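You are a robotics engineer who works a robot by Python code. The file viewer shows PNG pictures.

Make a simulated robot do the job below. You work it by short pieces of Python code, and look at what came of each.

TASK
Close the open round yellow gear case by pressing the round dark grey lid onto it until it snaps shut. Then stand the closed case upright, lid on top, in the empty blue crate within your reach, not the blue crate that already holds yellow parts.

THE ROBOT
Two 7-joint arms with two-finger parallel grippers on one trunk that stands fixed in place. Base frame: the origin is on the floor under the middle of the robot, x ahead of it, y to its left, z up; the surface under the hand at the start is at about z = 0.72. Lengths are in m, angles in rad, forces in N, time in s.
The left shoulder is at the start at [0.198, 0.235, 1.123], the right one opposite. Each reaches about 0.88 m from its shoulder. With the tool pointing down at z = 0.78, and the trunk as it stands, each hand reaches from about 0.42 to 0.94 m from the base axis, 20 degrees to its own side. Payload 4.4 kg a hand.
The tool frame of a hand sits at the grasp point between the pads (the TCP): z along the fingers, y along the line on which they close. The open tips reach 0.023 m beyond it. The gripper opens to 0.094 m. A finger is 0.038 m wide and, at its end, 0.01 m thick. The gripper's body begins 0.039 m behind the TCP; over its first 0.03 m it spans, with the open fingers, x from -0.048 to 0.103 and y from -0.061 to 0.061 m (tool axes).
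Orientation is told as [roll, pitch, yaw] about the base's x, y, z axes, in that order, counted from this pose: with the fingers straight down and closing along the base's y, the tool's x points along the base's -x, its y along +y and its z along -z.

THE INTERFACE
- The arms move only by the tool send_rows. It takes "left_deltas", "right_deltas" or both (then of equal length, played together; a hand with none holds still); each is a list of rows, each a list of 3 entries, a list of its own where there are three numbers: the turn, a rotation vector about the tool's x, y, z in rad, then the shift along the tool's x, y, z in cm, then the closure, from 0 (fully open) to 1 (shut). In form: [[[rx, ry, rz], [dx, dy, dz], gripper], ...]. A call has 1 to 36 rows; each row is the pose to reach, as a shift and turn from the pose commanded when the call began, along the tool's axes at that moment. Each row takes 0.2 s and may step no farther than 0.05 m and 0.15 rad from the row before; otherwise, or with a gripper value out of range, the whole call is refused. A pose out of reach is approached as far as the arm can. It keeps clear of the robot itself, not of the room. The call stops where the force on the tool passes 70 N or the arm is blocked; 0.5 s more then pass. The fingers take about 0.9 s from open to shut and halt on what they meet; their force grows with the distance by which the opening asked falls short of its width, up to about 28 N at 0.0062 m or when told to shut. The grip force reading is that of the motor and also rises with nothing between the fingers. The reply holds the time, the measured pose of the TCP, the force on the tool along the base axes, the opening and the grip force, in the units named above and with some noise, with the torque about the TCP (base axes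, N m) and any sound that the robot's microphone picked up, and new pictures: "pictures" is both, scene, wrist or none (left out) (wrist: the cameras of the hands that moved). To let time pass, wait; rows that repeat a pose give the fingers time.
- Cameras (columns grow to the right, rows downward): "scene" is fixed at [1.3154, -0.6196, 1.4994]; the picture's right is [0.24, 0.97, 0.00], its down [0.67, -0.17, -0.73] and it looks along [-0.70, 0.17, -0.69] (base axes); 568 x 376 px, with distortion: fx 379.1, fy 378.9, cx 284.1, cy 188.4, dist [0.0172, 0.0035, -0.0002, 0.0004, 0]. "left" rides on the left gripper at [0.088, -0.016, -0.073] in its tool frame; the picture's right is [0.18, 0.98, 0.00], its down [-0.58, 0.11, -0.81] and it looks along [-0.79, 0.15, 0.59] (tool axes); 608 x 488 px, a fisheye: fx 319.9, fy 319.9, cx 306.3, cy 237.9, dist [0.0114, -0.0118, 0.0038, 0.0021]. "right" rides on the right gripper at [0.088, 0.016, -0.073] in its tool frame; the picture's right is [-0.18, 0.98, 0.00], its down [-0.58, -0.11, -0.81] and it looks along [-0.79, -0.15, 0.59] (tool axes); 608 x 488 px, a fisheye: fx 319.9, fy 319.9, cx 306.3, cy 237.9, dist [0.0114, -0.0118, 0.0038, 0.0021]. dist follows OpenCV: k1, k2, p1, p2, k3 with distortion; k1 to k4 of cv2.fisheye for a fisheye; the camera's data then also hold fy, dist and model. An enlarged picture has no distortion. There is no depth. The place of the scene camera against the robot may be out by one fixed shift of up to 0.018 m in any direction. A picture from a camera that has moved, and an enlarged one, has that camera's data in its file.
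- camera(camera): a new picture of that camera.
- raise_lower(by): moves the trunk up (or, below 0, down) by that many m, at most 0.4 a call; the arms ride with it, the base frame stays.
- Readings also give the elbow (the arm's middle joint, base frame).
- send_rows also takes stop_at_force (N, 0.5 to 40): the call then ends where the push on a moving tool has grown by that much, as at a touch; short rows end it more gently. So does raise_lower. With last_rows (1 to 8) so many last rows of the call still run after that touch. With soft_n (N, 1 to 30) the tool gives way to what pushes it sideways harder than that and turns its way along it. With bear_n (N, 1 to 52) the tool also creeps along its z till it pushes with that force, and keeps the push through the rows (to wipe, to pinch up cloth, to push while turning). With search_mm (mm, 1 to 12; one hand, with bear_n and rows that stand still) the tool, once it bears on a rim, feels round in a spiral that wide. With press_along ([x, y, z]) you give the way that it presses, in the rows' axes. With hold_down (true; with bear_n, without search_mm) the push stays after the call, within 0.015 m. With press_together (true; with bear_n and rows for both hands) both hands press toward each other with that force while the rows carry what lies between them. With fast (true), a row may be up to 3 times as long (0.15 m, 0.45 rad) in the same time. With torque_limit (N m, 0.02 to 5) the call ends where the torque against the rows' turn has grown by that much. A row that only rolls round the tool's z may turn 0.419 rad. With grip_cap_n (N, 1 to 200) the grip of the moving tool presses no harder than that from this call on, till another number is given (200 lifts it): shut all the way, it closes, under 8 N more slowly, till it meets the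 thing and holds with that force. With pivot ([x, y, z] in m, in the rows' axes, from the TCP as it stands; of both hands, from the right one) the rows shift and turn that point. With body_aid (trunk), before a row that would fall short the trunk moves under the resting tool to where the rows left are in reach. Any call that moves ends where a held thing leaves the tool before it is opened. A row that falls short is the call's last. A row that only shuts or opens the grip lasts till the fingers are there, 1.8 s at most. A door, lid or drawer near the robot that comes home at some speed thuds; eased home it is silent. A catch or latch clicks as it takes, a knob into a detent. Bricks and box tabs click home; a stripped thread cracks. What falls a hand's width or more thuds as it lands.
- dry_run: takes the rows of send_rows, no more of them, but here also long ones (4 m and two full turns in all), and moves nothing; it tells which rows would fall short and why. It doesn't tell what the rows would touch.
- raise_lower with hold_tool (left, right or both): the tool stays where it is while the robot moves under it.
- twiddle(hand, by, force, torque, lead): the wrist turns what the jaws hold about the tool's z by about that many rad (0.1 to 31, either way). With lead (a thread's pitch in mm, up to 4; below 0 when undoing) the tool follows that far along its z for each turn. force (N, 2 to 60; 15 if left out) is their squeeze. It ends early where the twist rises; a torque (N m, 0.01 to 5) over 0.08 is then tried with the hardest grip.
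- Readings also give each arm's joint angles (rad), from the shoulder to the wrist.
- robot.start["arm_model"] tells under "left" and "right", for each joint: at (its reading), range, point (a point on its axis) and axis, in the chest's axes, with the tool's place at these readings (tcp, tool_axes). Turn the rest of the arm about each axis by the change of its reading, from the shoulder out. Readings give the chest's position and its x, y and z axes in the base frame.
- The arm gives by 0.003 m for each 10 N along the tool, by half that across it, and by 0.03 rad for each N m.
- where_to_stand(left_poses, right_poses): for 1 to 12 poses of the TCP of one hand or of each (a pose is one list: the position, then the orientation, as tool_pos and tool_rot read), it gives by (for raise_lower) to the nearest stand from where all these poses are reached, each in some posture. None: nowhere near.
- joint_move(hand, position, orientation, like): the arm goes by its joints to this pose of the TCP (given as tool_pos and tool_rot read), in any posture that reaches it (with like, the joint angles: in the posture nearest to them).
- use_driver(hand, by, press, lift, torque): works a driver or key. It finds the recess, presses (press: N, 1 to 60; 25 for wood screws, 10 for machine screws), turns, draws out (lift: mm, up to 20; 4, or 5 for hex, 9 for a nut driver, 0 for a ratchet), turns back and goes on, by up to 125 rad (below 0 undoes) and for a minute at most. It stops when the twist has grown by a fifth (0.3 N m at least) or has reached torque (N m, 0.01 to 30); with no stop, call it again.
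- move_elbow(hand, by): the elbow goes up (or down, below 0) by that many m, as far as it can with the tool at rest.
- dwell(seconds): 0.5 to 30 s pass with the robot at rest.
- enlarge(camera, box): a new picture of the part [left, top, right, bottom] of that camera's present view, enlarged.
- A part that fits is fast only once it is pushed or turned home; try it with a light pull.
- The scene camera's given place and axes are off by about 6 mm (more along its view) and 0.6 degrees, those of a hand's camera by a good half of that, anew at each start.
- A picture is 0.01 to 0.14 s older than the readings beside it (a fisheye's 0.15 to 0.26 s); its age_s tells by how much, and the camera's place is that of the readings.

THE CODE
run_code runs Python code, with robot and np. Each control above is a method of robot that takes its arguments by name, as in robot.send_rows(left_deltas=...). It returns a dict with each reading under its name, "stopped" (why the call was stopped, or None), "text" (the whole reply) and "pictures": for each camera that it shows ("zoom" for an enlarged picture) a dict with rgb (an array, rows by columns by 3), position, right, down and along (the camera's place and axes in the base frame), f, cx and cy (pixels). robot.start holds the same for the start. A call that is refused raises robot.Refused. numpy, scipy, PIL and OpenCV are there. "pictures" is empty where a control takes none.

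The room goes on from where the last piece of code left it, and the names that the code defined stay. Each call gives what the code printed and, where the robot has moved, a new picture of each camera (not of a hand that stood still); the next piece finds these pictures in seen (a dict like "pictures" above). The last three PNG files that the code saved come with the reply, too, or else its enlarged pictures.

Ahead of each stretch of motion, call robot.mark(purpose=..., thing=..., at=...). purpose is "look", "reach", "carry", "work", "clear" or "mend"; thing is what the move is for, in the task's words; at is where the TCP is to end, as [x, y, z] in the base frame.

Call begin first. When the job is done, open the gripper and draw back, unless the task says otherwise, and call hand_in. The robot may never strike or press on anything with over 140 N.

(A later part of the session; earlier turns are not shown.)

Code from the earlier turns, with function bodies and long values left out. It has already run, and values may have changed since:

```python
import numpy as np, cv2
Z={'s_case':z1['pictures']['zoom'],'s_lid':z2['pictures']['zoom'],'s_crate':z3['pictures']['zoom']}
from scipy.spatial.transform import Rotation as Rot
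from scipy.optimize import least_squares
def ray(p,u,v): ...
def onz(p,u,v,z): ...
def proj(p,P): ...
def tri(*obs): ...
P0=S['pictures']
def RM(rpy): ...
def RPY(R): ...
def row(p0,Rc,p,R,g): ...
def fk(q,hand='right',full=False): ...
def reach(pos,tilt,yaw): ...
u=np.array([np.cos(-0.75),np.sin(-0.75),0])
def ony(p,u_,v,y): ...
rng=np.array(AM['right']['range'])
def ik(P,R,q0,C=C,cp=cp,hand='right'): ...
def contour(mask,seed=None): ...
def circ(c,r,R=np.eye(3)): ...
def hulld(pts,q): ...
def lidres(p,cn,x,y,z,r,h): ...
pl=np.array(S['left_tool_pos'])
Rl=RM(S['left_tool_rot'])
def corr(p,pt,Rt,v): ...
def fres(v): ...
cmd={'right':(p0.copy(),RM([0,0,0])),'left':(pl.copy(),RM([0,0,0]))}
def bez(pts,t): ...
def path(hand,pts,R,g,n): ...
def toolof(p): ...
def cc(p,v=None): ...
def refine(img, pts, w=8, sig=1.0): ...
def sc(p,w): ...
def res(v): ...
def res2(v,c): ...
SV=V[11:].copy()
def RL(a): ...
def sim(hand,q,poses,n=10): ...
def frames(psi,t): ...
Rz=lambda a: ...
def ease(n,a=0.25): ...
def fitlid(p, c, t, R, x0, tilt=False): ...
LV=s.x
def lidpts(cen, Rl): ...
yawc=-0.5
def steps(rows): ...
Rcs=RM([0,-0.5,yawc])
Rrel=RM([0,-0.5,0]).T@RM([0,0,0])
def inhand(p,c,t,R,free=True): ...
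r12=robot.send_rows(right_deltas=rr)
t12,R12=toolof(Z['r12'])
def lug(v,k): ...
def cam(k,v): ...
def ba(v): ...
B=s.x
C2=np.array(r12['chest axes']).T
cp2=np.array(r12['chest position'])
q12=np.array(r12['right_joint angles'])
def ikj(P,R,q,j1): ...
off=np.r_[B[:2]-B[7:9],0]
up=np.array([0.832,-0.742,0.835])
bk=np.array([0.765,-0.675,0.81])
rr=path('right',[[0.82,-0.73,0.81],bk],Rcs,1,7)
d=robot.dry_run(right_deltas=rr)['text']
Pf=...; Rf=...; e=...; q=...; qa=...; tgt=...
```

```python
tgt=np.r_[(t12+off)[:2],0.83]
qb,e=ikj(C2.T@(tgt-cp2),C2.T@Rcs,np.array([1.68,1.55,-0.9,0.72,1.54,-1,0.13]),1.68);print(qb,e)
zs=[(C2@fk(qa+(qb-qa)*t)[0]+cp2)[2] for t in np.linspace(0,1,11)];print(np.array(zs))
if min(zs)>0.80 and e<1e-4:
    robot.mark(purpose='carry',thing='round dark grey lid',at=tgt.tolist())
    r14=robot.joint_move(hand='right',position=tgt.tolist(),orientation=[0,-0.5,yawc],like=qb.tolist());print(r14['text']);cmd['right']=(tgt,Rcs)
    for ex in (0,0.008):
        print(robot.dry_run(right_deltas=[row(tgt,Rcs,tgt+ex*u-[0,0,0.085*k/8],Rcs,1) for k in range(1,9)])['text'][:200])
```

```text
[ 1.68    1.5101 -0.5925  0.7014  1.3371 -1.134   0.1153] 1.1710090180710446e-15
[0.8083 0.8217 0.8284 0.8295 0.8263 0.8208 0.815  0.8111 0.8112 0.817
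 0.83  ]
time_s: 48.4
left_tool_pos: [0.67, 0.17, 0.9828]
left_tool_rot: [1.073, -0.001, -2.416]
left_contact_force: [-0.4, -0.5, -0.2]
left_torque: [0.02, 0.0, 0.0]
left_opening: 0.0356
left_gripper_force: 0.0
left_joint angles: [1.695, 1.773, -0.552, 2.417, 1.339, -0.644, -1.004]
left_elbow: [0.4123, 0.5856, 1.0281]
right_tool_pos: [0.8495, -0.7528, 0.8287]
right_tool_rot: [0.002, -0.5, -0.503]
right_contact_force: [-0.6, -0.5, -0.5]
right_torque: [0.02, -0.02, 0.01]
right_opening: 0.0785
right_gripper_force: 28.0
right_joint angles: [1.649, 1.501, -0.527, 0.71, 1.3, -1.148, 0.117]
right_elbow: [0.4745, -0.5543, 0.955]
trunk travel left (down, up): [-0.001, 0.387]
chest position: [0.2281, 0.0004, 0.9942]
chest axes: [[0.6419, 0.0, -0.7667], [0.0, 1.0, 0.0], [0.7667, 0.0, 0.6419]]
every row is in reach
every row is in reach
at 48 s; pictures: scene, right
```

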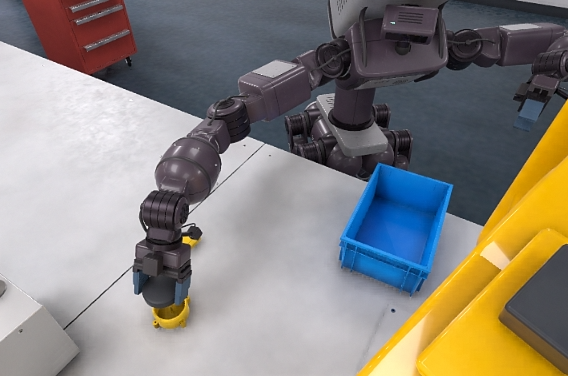

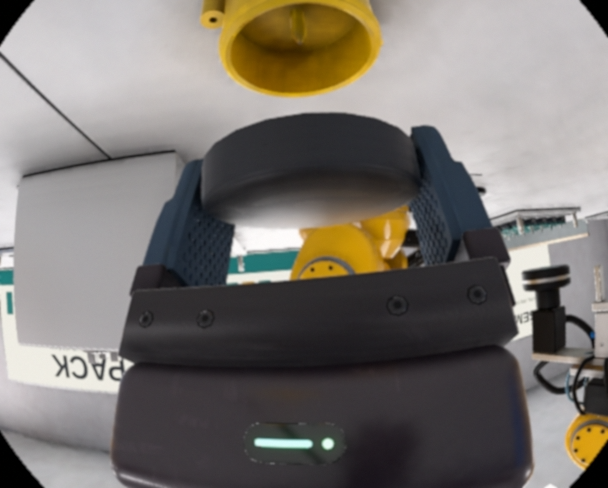

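```python
h2=np.r_[tgt[:2],0.783]
robot.mark(purpose='carry',thing='round dark grey lid',at=h2.tolist())
r15=robot.send_rows(right_deltas=path('right',[h2],Rcs,1,5));print(r15['text']);cmd['right']=(h2,Rcs)
Z['r15']=robot.enlarge(camera='right',box=[170,0,450,240])['pictures']['zoom']
Z['s15']=robot.enlarge(camera='scene',box=[125,268,210,338])['pictures']['zoom']
Z['l15']=robot.enlarge(camera='left',box=[290,85,380,175])['pictures']['zoom']
```

```text
time_s: 49.8
left_tool_pos: [0.6702, 0.1698, 0.9826]
left_tool_rot: [1.069, -0.002, -2.414]
left_contact_force: [0.5, 0.2, 0.0]
left_torque: [-0.03, -0.01, -0.03]
left_opening: 0.0356
left_gripper_force: 0.0
left_joint angles: [1.695, 1.773, -0.552, 2.417, 1.339, -0.644, -1.004]
left_elbow: [0.4123, 0.5856, 1.0281]
right_tool_pos: [0.8493, -0.7526, 0.782]
right_tool_rot: [0.002, -0.5, -0.503]
right_contact_force: [-0.4, 0.0, -0.5]
right_torque: [0.04, 0.04, -0.02]
right_opening: 0.0785
right_gripper_force: 28.5
right_joint angles: [1.58, 1.457, -0.511, 0.686, 1.307, -1.073, 0.113]
right_elbow: [0.4756, -0.5514, 0.9281]
right joints allow a turn about the tool's z of: [2.967, -3.142]
trunk travel left (down, up): [-0.001, 0.387]
chest position: [0.2284, 0.0003, 0.9942]
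chest axes: [[0.6417, 0.0001, -0.767], [0.0, 1.0, 0.0001], [0.767, -0.0001, 0.6417]]
at 50 s; pictures: scene, right, 220_zoom.png, 221_zoom.png, 222_zoom.png
```

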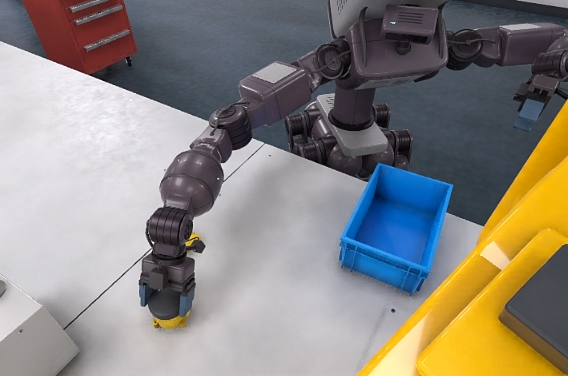

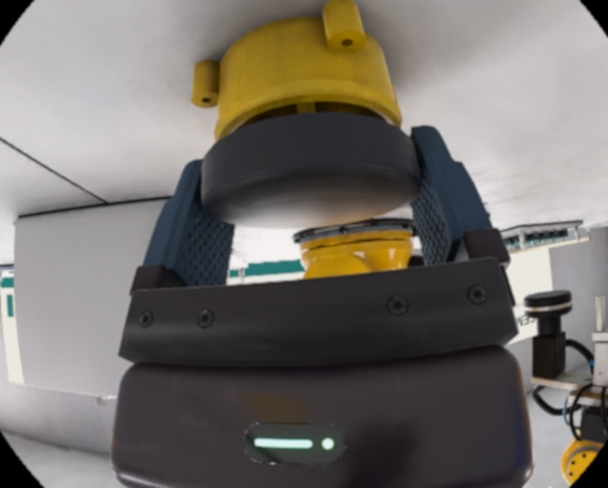

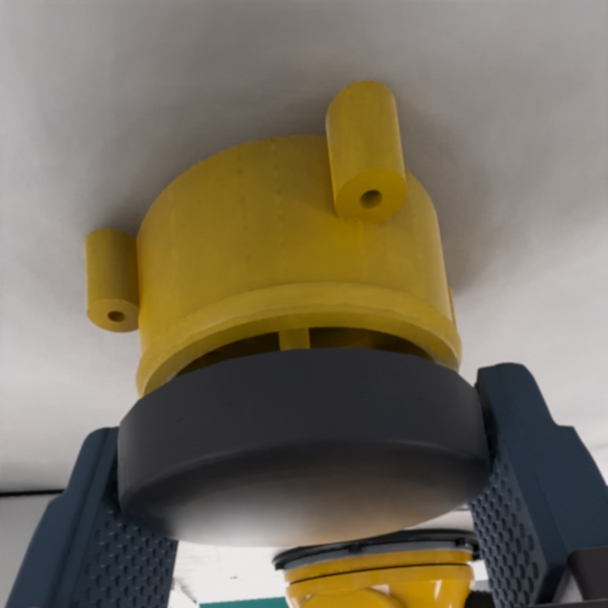

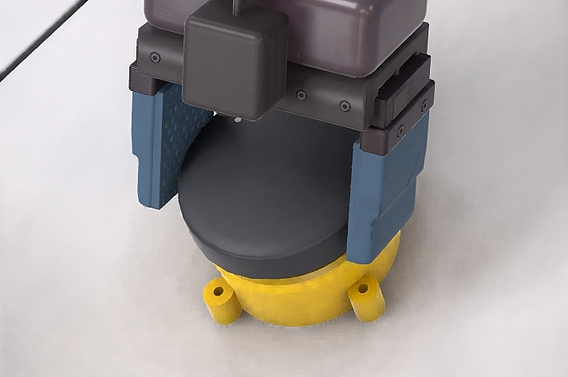

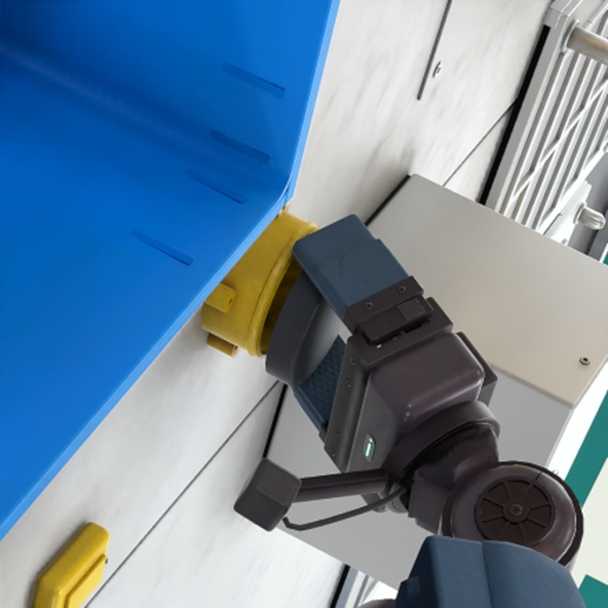

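```python
t15,R15=toolof(Z['r15']);pr_=cam('r15',B);ps_=cam('s15',B)
Rlid=R15@Rrel@Rot.from_rotvec([B[10],B[11],0]).as_matrix();Lh=t15+R15@R12.T@(B[7:10]-t12)
in15=np.array([(178,374),(205,354),(240,340),(278,331),(325,326),(370,329),(405,339),(428,354)],float)
def f1(d):
    return np.r_[proj(pr_,lug(B,1)+d)[0]-(371,199),proj(pr_,lug(B,2)+d)[0]-(116,316),hulld(proj(pr_,circ(np.array([B[0],B[1],B[5]])+d,B[6])),in15)]
s=least_squares(f1,np.zeros(3),x_scale=0.001);K=np.array([B[0],B[1],B[5]])+s.x;print(s.x,s.fun.std(),'case-lid (hand cam)',K-Lh)
ls=np.array([(178,185),(180,210),(192,238),(215,265),(245,277),(275,279),(305,274),(335,261),(185,153),(203,127)],float)
s2=least_squares(lambda d:hulld(proj(ps_,lidpts(np.r_[d,Lh[2]-s.x[2]],Rlid)),ls),Lh[:2],x_scale=0.001);print('case-lid (scene)',B[:2]-s2.x,s2.fun.std())
print(proj(ps_,lug(B,0)),proj(ps_,lug(B,3)),'lid rel tcp',Rz(-yawc)@(Lh-t15),'lid axis',Rlid[:,2])
# finger clearance over the lugs with the lid home
T=t15+np.r_[(K-Lh)[:2],K[2]+0.0025-(Lh[2]+0.0083)];print('TCP home',T)
for k in (0,2):
    P=(circ(lug(B,k)+s.x,0.0062)-T)@R15;m=np.abs(P[:,1])>0.0388
    print(k,np.abs(P[:,1]).max(),np.maximum(np.abs(P[m,0])-0.019,P[m,2]-0.023).min() if m.any() else None)
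```

```text
[ 0.0015 -0.0004 -0.0028] 0.6163542877015138 case-lid (hand cam) [ 0.0018  0.0006 -0.0178]
case-lid (scene) [0.0008 0.0008] 0.7881231667487957
[[363.3025 288.4879]] [[218.5353 291.2698]] lid rel tcp [ 0.0022 -0.0005 -0.0131] lid axis [ 0.0268 -0.0055 -0.9996]
TCP home [ 0.8511 -0.7528  0.7585]
0 0.04124576042267827 0.00736148467859957
2 0.042298442728906295 0.00349415937080658
at 50 s; pictures: none, as the robot has not moved
```

```python
pr,Rq=cmd['right'];Rp=RM([0,-0.487,-0.475]);xy=pr[:2]+[0.0016,0.0005]
rr=[row(pr,Rq,np.r_[xy,z],Rp,1) for z in (0.779,0.775,0.771,0.767,0.763,0.760,0.757)]
d=robot.dry_run(right_deltas=rr+[row(pr,Rq,np.r_[xy,0.74],Rp,1)])['text'];print(d)
if 'every row' in d:
    robot.mark(purpose='work',thing='round dark grey lid',at=[*xy,0.758])
    r16=robot.send_rows(right_deltas=rr,stop_at_force=8);print(r16['text'])
    Z['r16']=robot.enlarge(camera='right',box=[170,0,450,240])['pictures']['zoom']
    Z['s16']=robot.enlarge(camera='scene',box=[125,268,210,338])['pictures']['zoom']
    Z['l16']=robot.enlarge(camera='left',box=[290,85,380,175])['pictures']['zoom']
```

```text
every row is in reach
time_s: 51.6
left_tool_pos: [0.67, 0.1702, 0.9826]
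left_tool_rot: [1.07, -0.002, -2.414]
left_contact_force: [0.0, 0.4, 0.1]
left_torque: [0.0, 0.01, 0.01]
left_opening: 0.0356
left_gripper_force: 0.1
left_joint angles: [1.695, 1.773, -0.552, 2.417, 1.339, -0.644, -1.004]
left_elbow: [0.4123, 0.5856, 1.0281]
right_tool_pos: [0.8516, -0.7523, 0.7655]
right_tool_rot: [-0.004, -0.491, -0.472]
right_contact_force: [-0.4, 0.0, 2.9]
right_torque: [-0.11, 0.04, 0.03]
right_opening: 0.0785
right_gripper_force: 27.7
right_joint angles: [1.585, 1.426, -0.508, 0.646, 1.306, -1.063, 0.059]
right_elbow: [0.484, -0.5455, 0.9271]
right joints allow a turn about the tool's z of: [2.967, -2.967]
trunk travel left (down, up): [-0.002, 0.387]
chest position: [0.2282, 0.0006, 0.9941]
chest axes: [[0.6417, -0.0002, -0.7669], [0.0, 1.0, -0.0003], [0.7669, 0.0002, 0.6417]]
heard: snap
stopped in row 7 (right hand): the force on the tool changed by as much as was asked; the commanded pose now lies on the row's line, as far along as the tool got
at 52 s; pictures: scene, right, 226_zoom.png, 227_zoom.png, 228_zoom.png
```

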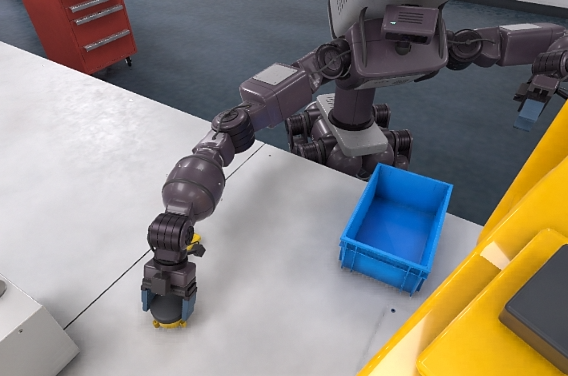

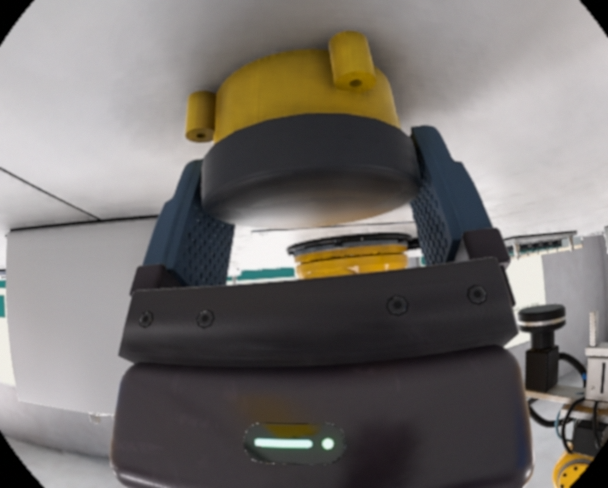

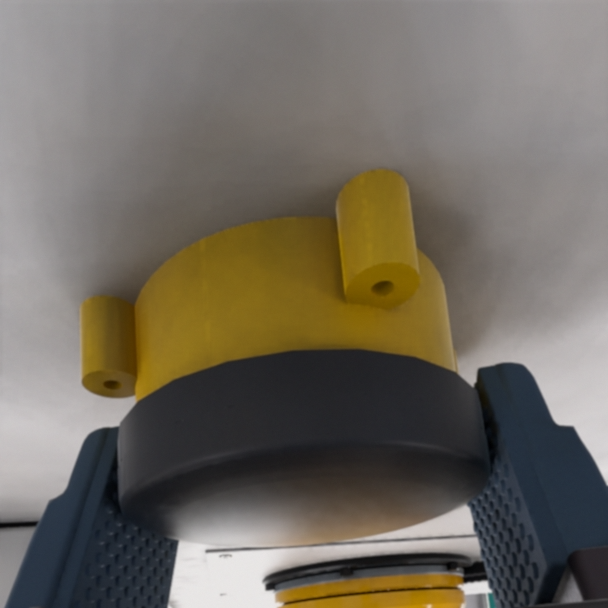

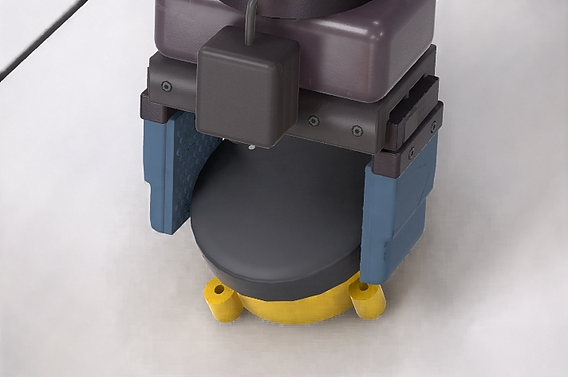

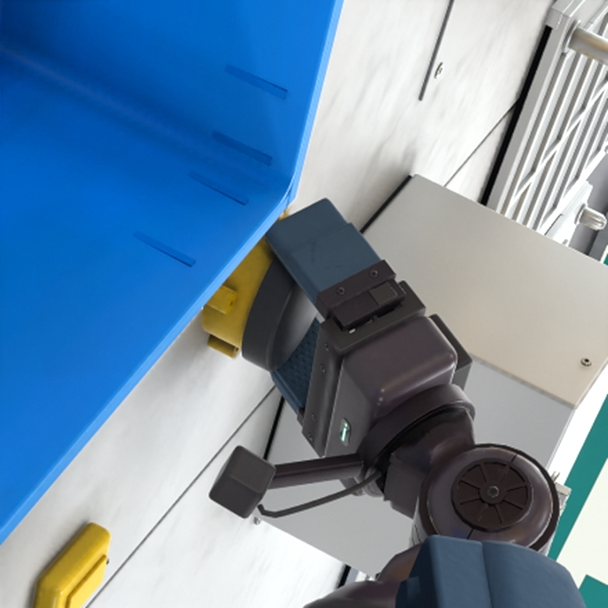

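```python
dn=(Rp.T@np.array([0,0,-1.])).tolist()
robot.mark(purpose='work',thing='round dark grey lid',at=[*xy,0.762])
r17=robot.send_rows(right_deltas=[[[0,0,0],[0,0,0],1.0]]*5,bear_n=25,press_along=dn);print(r17['text'])
Z['r17']=robot.enlarge(camera='right',box=[170,0,450,240])['pictures']['zoom']
Z['s17']=robot.enlarge(camera='scene',box=[125,268,210,338])['pictures']['zoom']
Z['l17']=robot.enlarge(camera='left',box=[290,85,380,175])['pictures']['zoom']
```

```text
time_s: 52.8
left_tool_pos: [0.6698, 0.1723, 0.9816]
left_tool_rot: [1.07, -0.004, -2.414]
left_contact_force: [-0.3, -0.5, 0.6]
left_mean force: [-0.07, 0.0, 0.01]
left_torque: [-0.03, -0.01, 0.0]
left_opening: 0.0356
left_gripper_force: 0.0
left_joint angles: [1.691, 1.772, -0.553, 2.417, 1.337, -0.644, -1.004]
left_elbow: [0.415, 0.5832, 1.0286]
right_tool_pos: [0.8515, -0.7522, 0.7651]
right_tool_rot: [-0.002, -0.501, -0.474]
right_contact_force: [3.2, -0.4, 25.5]
right_mean force: [3.04, -0.15, 17.18]
right_torque: [-0.07, 0.06, 0.05]
right_opening: 0.0786
right_gripper_force: 28.5
right_joint angles: [1.58, 1.421, -0.501, 0.639, 1.304, -1.049, 0.056]
right_elbow: [0.4806, -0.5448, 0.9213]
right joints allow a turn about the tool's z of: [2.967, -2.967]
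trunk travel left (down, up): [-0.002, 0.387]
chest position: [0.2287, 0.0005, 0.9949]
chest axes: [[0.6437, -0.0014, -0.7653], [0.0, 1.0, -0.0019], [0.7653, 0.0012, 0.6437]]
at 53 s; pictures: scene, 231_zoom.png, 232_zoom.png, 233_zoom.png
```

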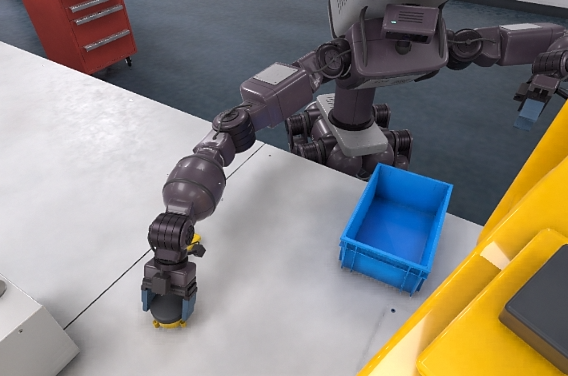

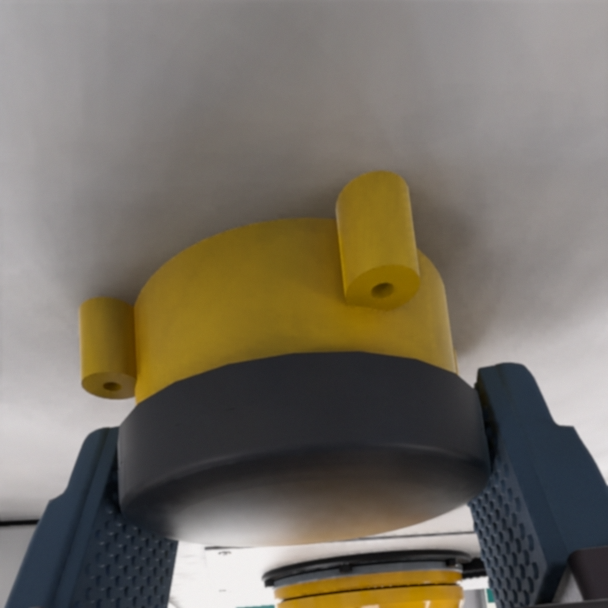

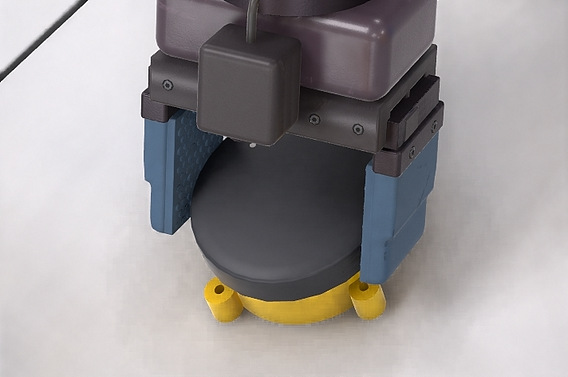

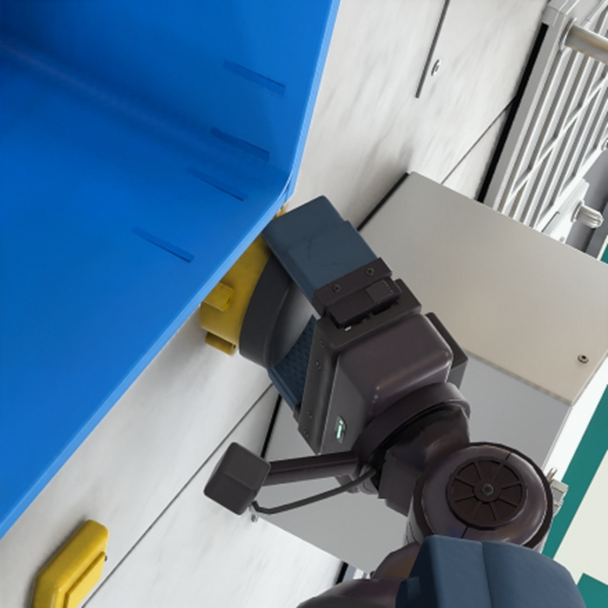

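```python
rr=[[[0,0,0],(Rp.T@np.array([-0.004*t*t,0.01*t*t,0.032*t])*100).tolist(),1.0] for t in ease(5)]
robot.mark(purpose='carry',thing='closed yellow gear case',at=[0.847,-0.742,0.795])
r18=robot.send_rows(right_deltas=rr);print(r18['text'])
Z['r18']=robot.enlarge(camera='right',box=[170,0,450,240])['pictures']['zoom']
Z['s18']=robot.enlarge(camera='scene',box=[120,255,215,338])['pictures']['zoom']
Z['l18']=robot.enlarge(camera='left',box=[300,90,380,165])['pictures']['zoom']
pS=cam('s_crate',B);pLc=corr(Z['l_crate'],pl,Rl,LV)
for a,b in [((235,30),(274,180)),((408,82),(523,402)),((355,286),(235,556))]: print(tri((pS,*a),(pLc,*b)))
CR=np.array([onz(pS,*a,0.836) for a in [(235,30),(408,82),(356,283),(145,205)]]);print(CR,CR.mean(0),np.linalg.norm(CR-np.roll(CR,1,0),axis=1))
ax=CR[2]+CR[3]-CR[0]-CR[1];ax/=np.linalg.norm(ax);print(np.arctan2(ax[1],ax[0]))
```

```text
time_s: 54.3
left_tool_pos: [0.6697, 0.1709, 0.9819]
left_tool_rot: [1.07, -0.002, -2.414]
left_contact_force: [-0.3, 0.8, -0.6]
left_torque: [0.0, -0.01, -0.01]
left_opening: 0.0356
left_gripper_force: 0.1
left_joint angles: [1.696, 1.775, -0.55, 2.417, 1.34, -0.646, -1.004]
left_elbow: [0.4127, 0.5813, 1.0315]
right_tool_pos: [0.8465, -0.7423, 0.7839]
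right_tool_rot: [-0.002, -0.489, -0.477]
right_contact_force: [-0.8, 0.2, 0.6]
right_torque: [0.0, -0.02, 0.0]
right_opening: 0.0785
right_gripper_force: 28.4
right_joint angles: [1.531, 1.478, -0.482, 0.761, 1.312, -1.093, 0.136]
right_elbow: [0.4657, -0.5579, 0.932]
right joints allow a turn about the tool's z of: [2.967, -3.142]
trunk travel left (down, up): [-0.002, 0.387]
chest position: [0.2294, -0.0001, 0.9949]
chest axes: [[0.6417, 0.0, -0.767], [0.0, 1.0, 0.0], [0.767, 0.0, 0.6417]]
(array([ 0.5916, -0.1664,  0.8298]), [0.0023, 0.0023])
(array([ 0.7209, -0.0157,  0.8296]), [0.0012, 0.0012])
(array([ 0.948 , -0.2101,  0.83  ]), [0.0024, 0.0024])
[[ 0.5989 -0.1683  0.836 ]
 [ 0.7263 -0.0198  0.836 ]
 [ 0.949  -0.2087  0.836 ]
 [ 0.8211 -0.3607  0.836 ]] [ 0.7738 -0.1894  0.836 ] [0.294  0.1957 0.292  0.1986]
-0.7083887314850945
at 54 s; pictures: scene, right, 236_zoom.png, 237_zoom.png, 238_zoom.png
```

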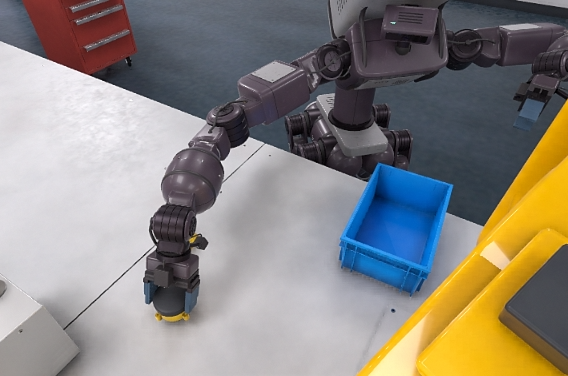

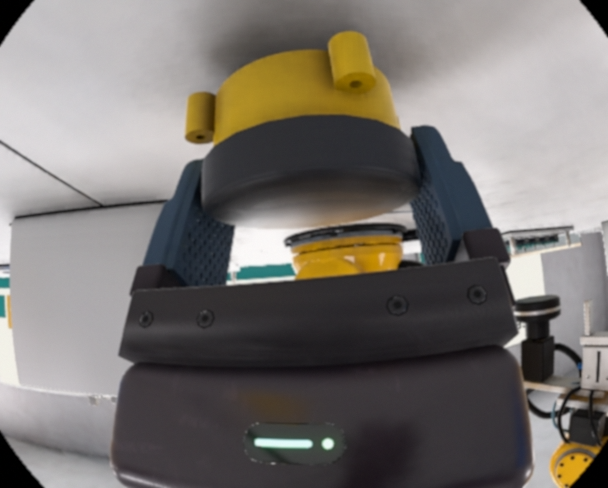

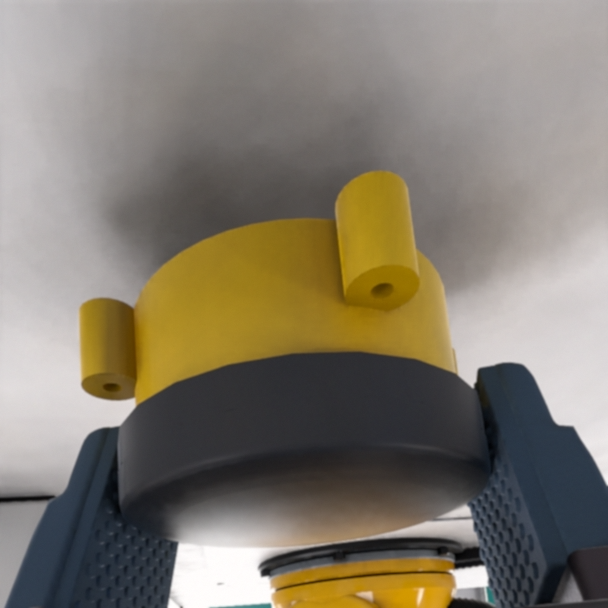

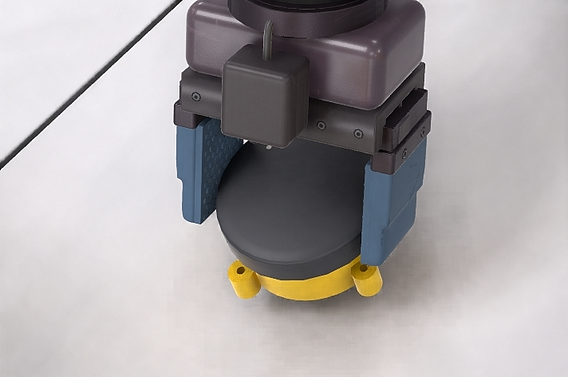

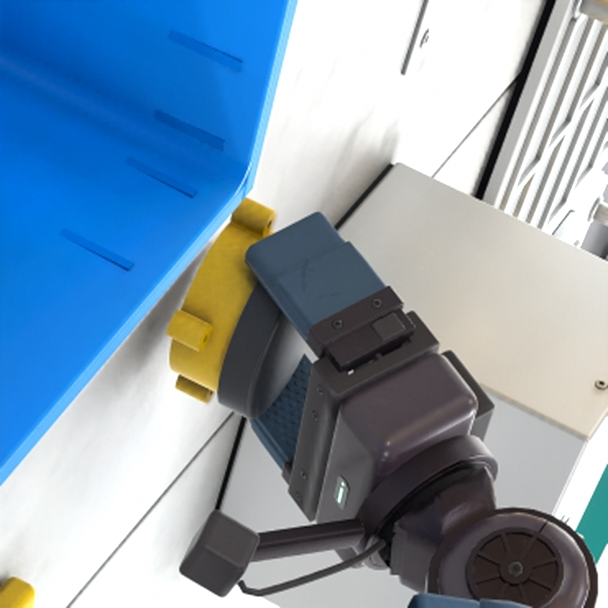

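```python
cmd['right']=(np.array(r18['right_tool_pos'])+[0.0003,0.0003,0.001],Rp)
cy=-0.708;axc=np.array([np.cos(cy),np.sin(cy),0]);ctr=np.array([0.771,-0.189,0])
ov=ctr+0.038*axc+[0,0,0.905];Rcr=RM([0,-0.49,cy])
pts=[[0.825,-0.68,0.92],[0.80,-0.42,0.935],ov]
rr=path('right',pts,Rcr,1,19);print(steps(rr))
print(np.array([bez([cmd['right'][0]]+pts,t) for t in (0.3,0.45,0.6,0.75,0.9)]))
pr,Rq=cmd['right']
d=robot.dry_run(right_deltas=rr+[row(pr,Rq,ov-[0,0,0.145],Rcr,1)])['text'];print(d)
q=np.array(r18['right_joint angles'])
for i,t in enumerate(np.linspace(0,1,21)[1:]):
    q,e=ik(bez([pr]+pts,t),RM([0,-0.49,-0.475+(cy+0.475)*t]),q,C2,cp2)
    if i%4==3: print(q,C2@fk(q,full=True)[2][3]+cp2)
for t in np.linspace(0,1,6)[1:]: q,e=ik(ov-[0,0,0.136*t],Rcr,q,C2,cp2)
print(q,[C2@x+cp2 for x in fk(q,full=True)[2][3:6]])
```

```text
(np.float64(0.04588484127331072), np.float64(0.01635222631981817))
[[ 0.8271 -0.6395  0.8761]
 [ 0.818  -0.561   0.9012]
 [ 0.8102 -0.4709  0.9146]
 [ 0.8042 -0.3746  0.9179]
 [ 0.8006 -0.277   0.9126]]
every row is in reach
[ 1.4411  1.6417 -0.4588  1.1225  1.3232 -1.1907  0.4566] [ 0.4273 -0.5795  0.9739]
[ 1.447   1.7206 -0.4449  1.4528  1.2777 -1.3215  0.7932] [ 0.4135 -0.5845  1.0002]
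[ 1.5903  1.6265 -0.4621  1.7166  1.1596 -1.5718  1.1038] [ 0.4418 -0.5726  0.983 ]
[ 1.7903  1.3911 -0.5592  1.8709  1.0393 -1.8565  1.3822] [ 0.5108 -0.5265  0.9453]
[ 1.9964  1.1435 -0.7782  1.8836  0.9928 -2.0071  1.6615] [ 0.5811 -0.4498  0.9341]
[ 1.7939  1.1162 -0.877   1.8743  0.8234 -1.7992  1.7235] [array([ 0.56  , -0.4573,  0.875 ]), array([ 0.6371, -0.3722,  0.8813]), array([ 0.7419, -0.1641,  0.9119])]
at 54 s; pictures: scene
```

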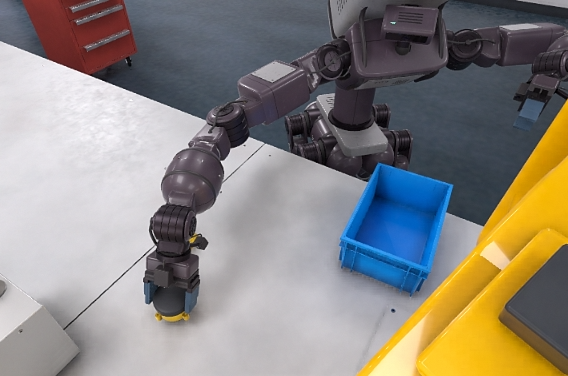

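```python
robot.mark(purpose='carry',thing='closed yellow gear case',at=ov.tolist())
r19=robot.send_rows(right_deltas=rr);print(r19['text']);cmd['right']=(ov,Rcr)
Z['s19']=robot.enlarge(camera='scene',box=[230,60,490,305])['pictures']['zoom']
Z['l19']=robot.enlarge(camera='left',box=[160,0,460,260])['pictures']['zoom']
```

```text
time_s: 58.5
left_tool_pos: [0.6696, 0.171, 0.9815]
left_tool_rot: [1.07, -0.002, -2.414]
left_contact_force: [-0.4, -0.8, 0.6]
left_torque: [0.01, -0.01, -0.02]
left_opening: 0.0356
left_gripper_force: 0.2
left_joint angles: [1.691, 1.773, -0.553, 2.417, 1.337, -0.644, -1.004]
left_elbow: [0.4127, 0.5813, 1.0315]
right_tool_pos: [0.8002, -0.2117, 0.9039]
right_tool_rot: [-0.003, -0.492, -0.705]
right_contact_force: [0.8, -0.1, -0.3]
right_torque: [0.04, 0.01, 0.0]
right_opening: 0.0785
right_gripper_force: 28.3
right_joint angles: [2.182, 1.241, -1.063, 1.894, 1.127, -1.854, 1.756]
right_elbow: [0.5752, -0.4627, 0.988]
right joints allow a turn about the tool's z of: [1.222, -4.887]
trunk travel left (down, up): [-0.002, 0.387]
chest position: [0.2295, 0.0, 0.9954]
chest axes: [[0.6435, 0.0, -0.7654], [-0.0001, 1.0, 0.0], [0.7654, 0.0001, 0.6435]]
at 59 s; pictures: scene, right, 243_zoom.png, 244_zoom.png
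```

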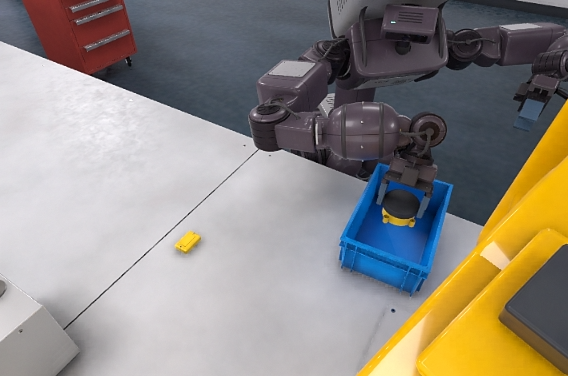

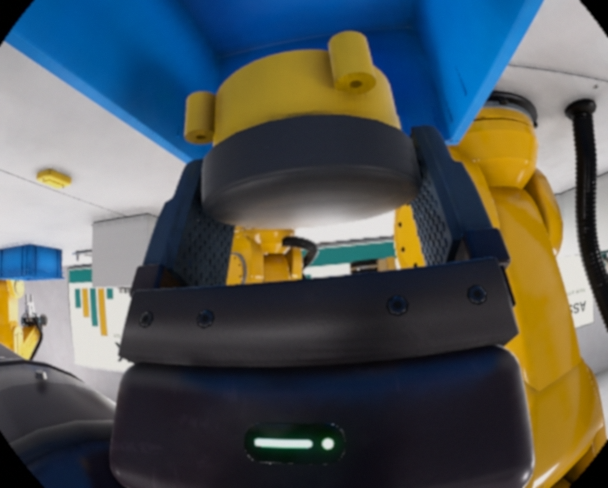

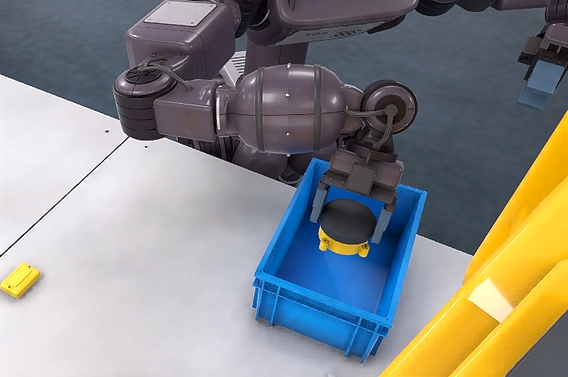

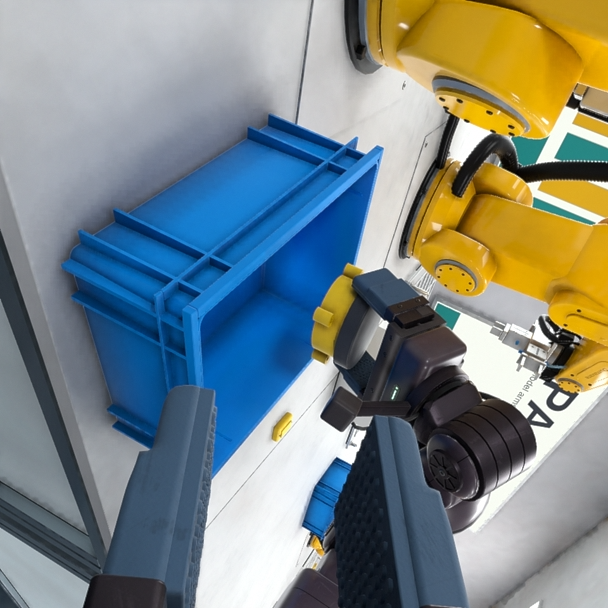

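```python
pw=cc(robot.camera(camera='right')['pictures']['right'],B[12:18]);t19=np.array(r19['right_tool_pos'])
for a in [(457,146),(543,5),(183,161),(10,42)]: print(Rz(-cy)@(onz(pw,*a,0.832)-t19))
q=np.array(r19['right_joint angles'])
for t in np.linspace(0,1,9)[1:]: q,e=ik(ov-[0,0,0.137*t],Rcr,q,C2,cp2)
pp=[C2@x+cp2 for x in fk(q,full=True)[2]];print(q,pp[3:6])
rim=np.concatenate([np.linspace(CR[i],CR[(i+1)%4],60) for i in range(4)]);rim=np.r_[rim,CR.mean(0)+(rim-CR.mean(0))*0.88]
for dz in (0,-0.04):
    a=pp[4]+[0,0,dz]-pp[5];a/=np.linalg.norm(a)
    print(dz,[round(np.linalg.norm(rim-(pp[5]+a*s_),axis=1).min()-r_,3) for s_,r_ in ((0,0.055),(0.06,0.04),(0.11,0.064),(0.15,0.067),(0.19,0.064))])
```

```text
[ 0.1231  0.103  -0.0719]
[-0.0305  0.1031 -0.0719]
[ 0.079  -0.1038 -0.0719]
[-0.0728 -0.103  -0.0719]
[ 1.9893  1.2019 -1.1623  1.8803  0.9468 -1.6624  1.8366] [array([ 0.5695, -0.4646,  0.9304]), array([ 0.6439, -0.3774,  0.9208]), array([ 0.7419, -0.1641,  0.9109])]
0 [np.float64(0.058), np.float64(0.042), np.float64(0.016), np.float64(0.027), np.float64(0.055)]
-0.04 [np.float64(0.058), np.float64(0.033), np.float64(-0.003), np.float64(0.005), np.float64(0.034)]
at 59 s; pictures: none, as the robot has not moved
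```

```python
lo=ov-[0,0,0.113]
robot.mark(purpose='carry',thing='closed yellow gear case',at=[ov[0],ov[1],0.769])
r20=robot.send_rows(right_deltas=path('right',[lo],Rcr,1,7));print(r20['text']);cmd['right']=(lo,Rcr)
q=np.array(r20['right_joint angles'])
for t in (0.5,1): q,e=ik(lo-[0,0,0.025*t],Rcr,q,C2,cp2)
pp=[C2@x+cp2 for x in fk(q,full=True)[2]];a=pp[4]-pp[5];a/=np.linalg.norm(a)
cl=min(np.linalg.norm(rim-(pp[5]+a*s_),axis=1).min()-r_ for s_,r_ in ((0,0.055),(0.06,0.04),(0.11,0.064),(0.15,0.067),(0.19,0.064)));print('clearance',cl)
if r20['stopped'] is None and cl>0.008:
    r21=robot.send_rows(right_deltas=[row(lo,Rcr,lo-[0,0,z],Rcr,1) for z in (0.005,0.01,0.015,0.018,0.020,0.022,0.024,0.026,0.028,0.030)],stop_at_force=3);print(r21['text'])
Z['s21']=robot.enlarge(camera='scene',box=[270,110,480,305])['pictures']['zoom']
Z['l21']=robot.enlarge(camera='left',box=[160,0,420,220])['pictures']['zoom']
```

```text
time_s: 60.4
left_tool_pos: [0.6709, 0.1711, 0.9822]
left_tool_rot: [1.07, -0.002, -2.413]
left_contact_force: [0.0, 0.0, -0.2]
left_torque: [0.03, 0.0, -0.02]
left_opening: 0.0356
left_gripper_force: 0.1
left_joint angles: [1.691, 1.772, -0.553, 2.417, 1.335, -0.642, -1.002]
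left_elbow: [0.4127, 0.5813, 1.0315]
right_tool_pos: [0.7996, -0.2145, 0.7914]
right_tool_rot: [-0.003, -0.492, -0.705]
right_contact_force: [0.0, 0.0, -1.4]
right_torque: [0.01, 0.01, 0.01]
right_opening: 0.0785
right_gripper_force: 28.0
right_joint angles: [2.009, 1.21, -1.138, 1.895, 0.972, -1.698, 1.824]
right_elbow: [0.5701, -0.4673, 0.9408]
right joints allow a turn about the tool's z of: [1.396, -5.061]
trunk travel left (down, up): [-0.002, 0.387]
chest position: [0.2297, -0.0001, 0.9955]
chest axes: [[0.6436, 0.0, -0.7654], [0.0, 1.0, 0.0], [0.7654, 0.0, 0.6436]]
clearance 0.014640228344906858
time_s: 62.5
left_tool_pos: [0.6707, 0.1711, 0.9821]
left_tool_rot: [1.07, -0.002, -2.413]
left_contact_force: [0.4, 0.2, -0.3]
left_torque: [0.01, 0.0, -0.03]
left_opening: 0.0356
left_gripper_force: 0.0
left_joint angles: [1.691, 1.772, -0.553, 2.417, 1.335, -0.642, -1.002]
left_elbow: [0.4127, 0.5813, 1.0315]
right_tool_pos: [0.7992, -0.2118, 0.7712]
right_tool_rot: [-0.003, -0.495, -0.705]
right_contact_force: [0.0, 0.6, -0.3]
right_torque: [-0.02, -0.03, 0.03]
right_opening: 0.0785
right_gripper_force: 27.6
right_joint angles: [1.977, 1.197, -1.145, 1.883, 0.939, -1.676, 1.831]
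right_elbow: [0.567, -0.4653, 0.9276]
right joints allow a turn about the tool's z of: [1.571, -5.061]
trunk travel left (down, up): [-0.002, 0.386]
chest position: [0.2295, -0.0001, 0.9955]
chest axes: [[0.6436, 0.0, -0.7654], [0.0, 1.0, 0.0], [0.7654, 0.0, 0.6436]]
stopped in row 8 (right hand): the force on the tool changed by as much as was asked; the commanded pose now lies on the row's line, as far along as the tool got
at 63 s; pictures: scene, right, 249_zoom.png, 250_zoom.png
```

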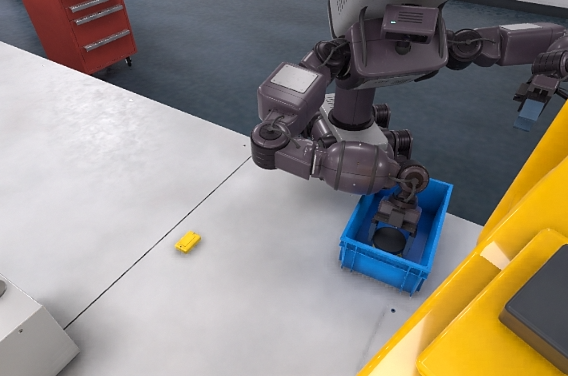

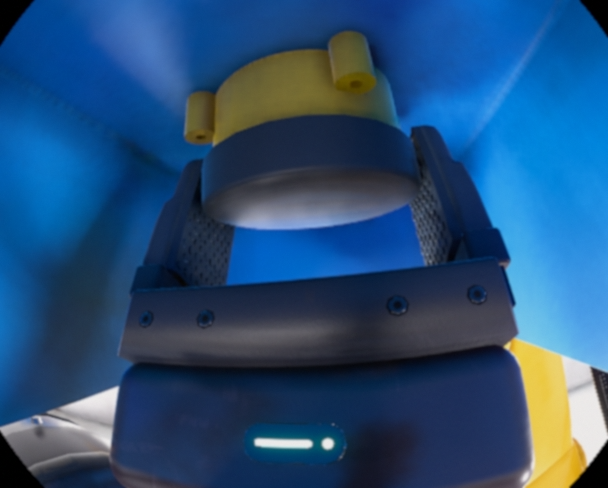

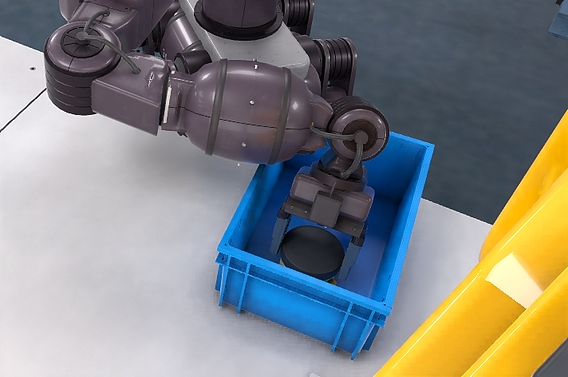

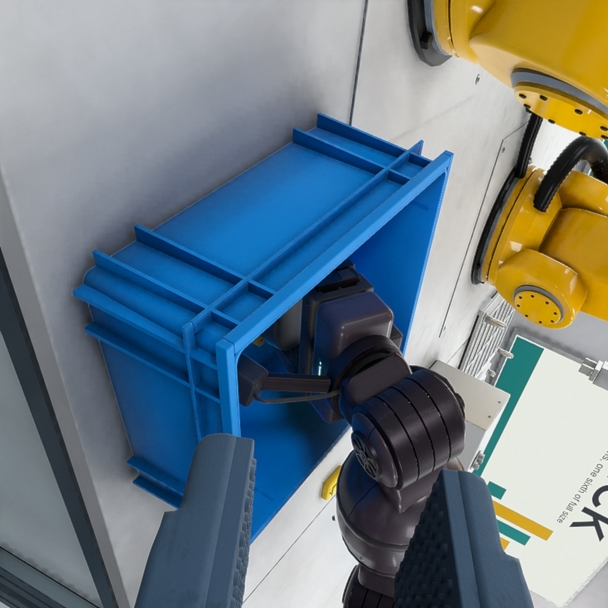

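```python
pr=np.array([ov[0],ov[1],0.7715]);cmd['right']=(pr,Rcr)
end=np.array([0.775,-0.29,0.96])
pts=[pr+[0,0,0.12],pr+[0,0,0.17],pr+[0,0,0.19],end]
rr=[[[0,0,0],[0,0,0],0.0]]+path('right',pts,RM([0,-0.49,cy]),0,15);print(steps(rr))
print(np.array([bez([pr]+pts,t) for t in (0.2,0.3,0.4,0.5)]))
d=robot.dry_run(right_deltas=rr)['text'];print(d)
if 'every row' in d:
    robot.mark(purpose='clear',thing='closed yellow gear case',at=end.tolist())
    r22=robot.send_rows(right_deltas=rr);print(r22['text'])
    Z['s22']=robot.enlarge(camera='scene',box=[320,150,480,310])['pictures']['zoom']
    Z['s22b']=robot.enlarge(camera='scene',box=[355,215,425,270])['pictures']['zoom']
    Z['s22c']=robot.enlarge(camera='scene',box=[165,180,275,265])['pictures']['zoom']
```

```text
(np.float64(0.03010838481159658), np.float64(0.0))
[[ 0.7998 -0.2138  0.8519]
 [ 0.7997 -0.2143  0.8818]
 [ 0.7992 -0.2157  0.9057]
 [ 0.7983 -0.2185  0.9245]]
every row is in reach
time_s: 66.7
left_tool_pos: [0.6708, 0.171, 0.9821]
left_tool_rot: [1.07, -0.002, -2.413]
left_contact_force: [-0.1, 0.2, 0.9]
left_torque: [0.0, 0.01, 0.01]
left_opening: 0.0356
left_gripper_force: 0.0
left_joint angles: [1.689, 1.77, -0.555, 2.417, 1.333, -0.642, -1.002]
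left_elbow: [0.4127, 0.5813, 1.0315]
right_tool_pos: [0.7743, -0.2902, 0.9575]
right_tool_rot: [-0.001, -0.493, -0.704]
right_contact_force: [-0.3, 0.7, 0.6]
right_torque: [0.0, 0.0, -0.03]
right_opening: 0.0935
right_gripper_force: 0.0
right_joint angles: [2.283, 1.477, -1.103, 1.969, 1.264, -1.806, 1.651]
right_elbow: [0.5192, -0.5189, 1.0395]
right joints allow a turn about the tool's z of: [1.396, -4.712]
trunk travel left (down, up): [-0.002, 0.386]
chest position: [0.2286, -0.0002, 0.9969]
chest axes: [[0.6449, 0.0, -0.7643], [0.0001, 1.0, 0.0], [0.7643, 0.0, 0.6449]]
at 67 s; pictures: scene, right, 254_zoom.png, 255_zoom.png, 256_zoom.png
```

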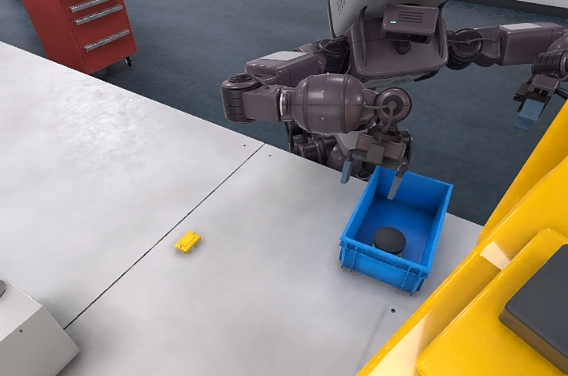

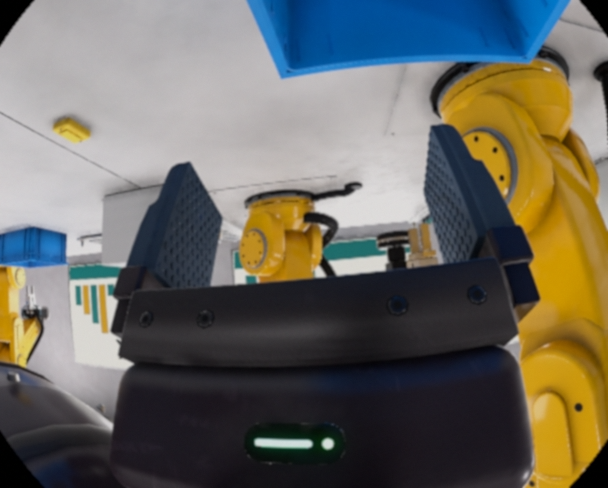

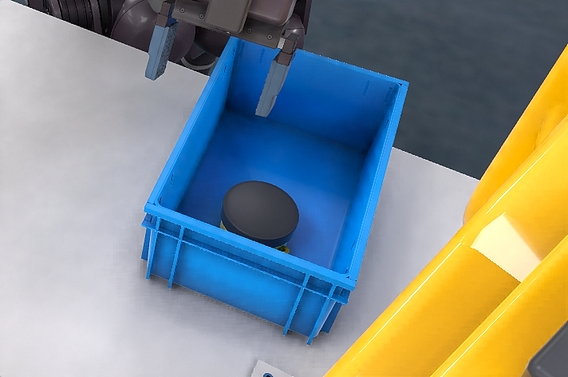

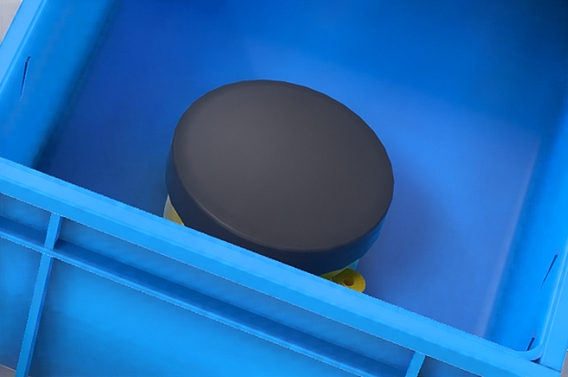

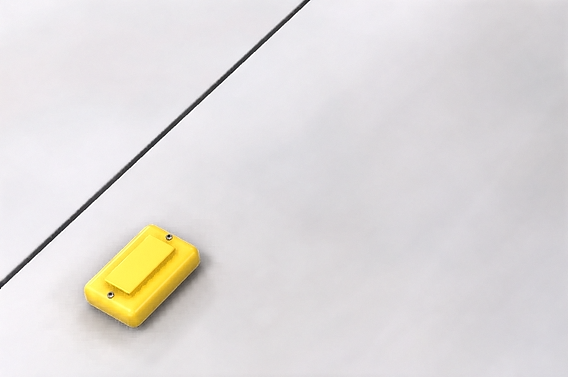

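Request:
hand_in()

```text
Handed in.
```

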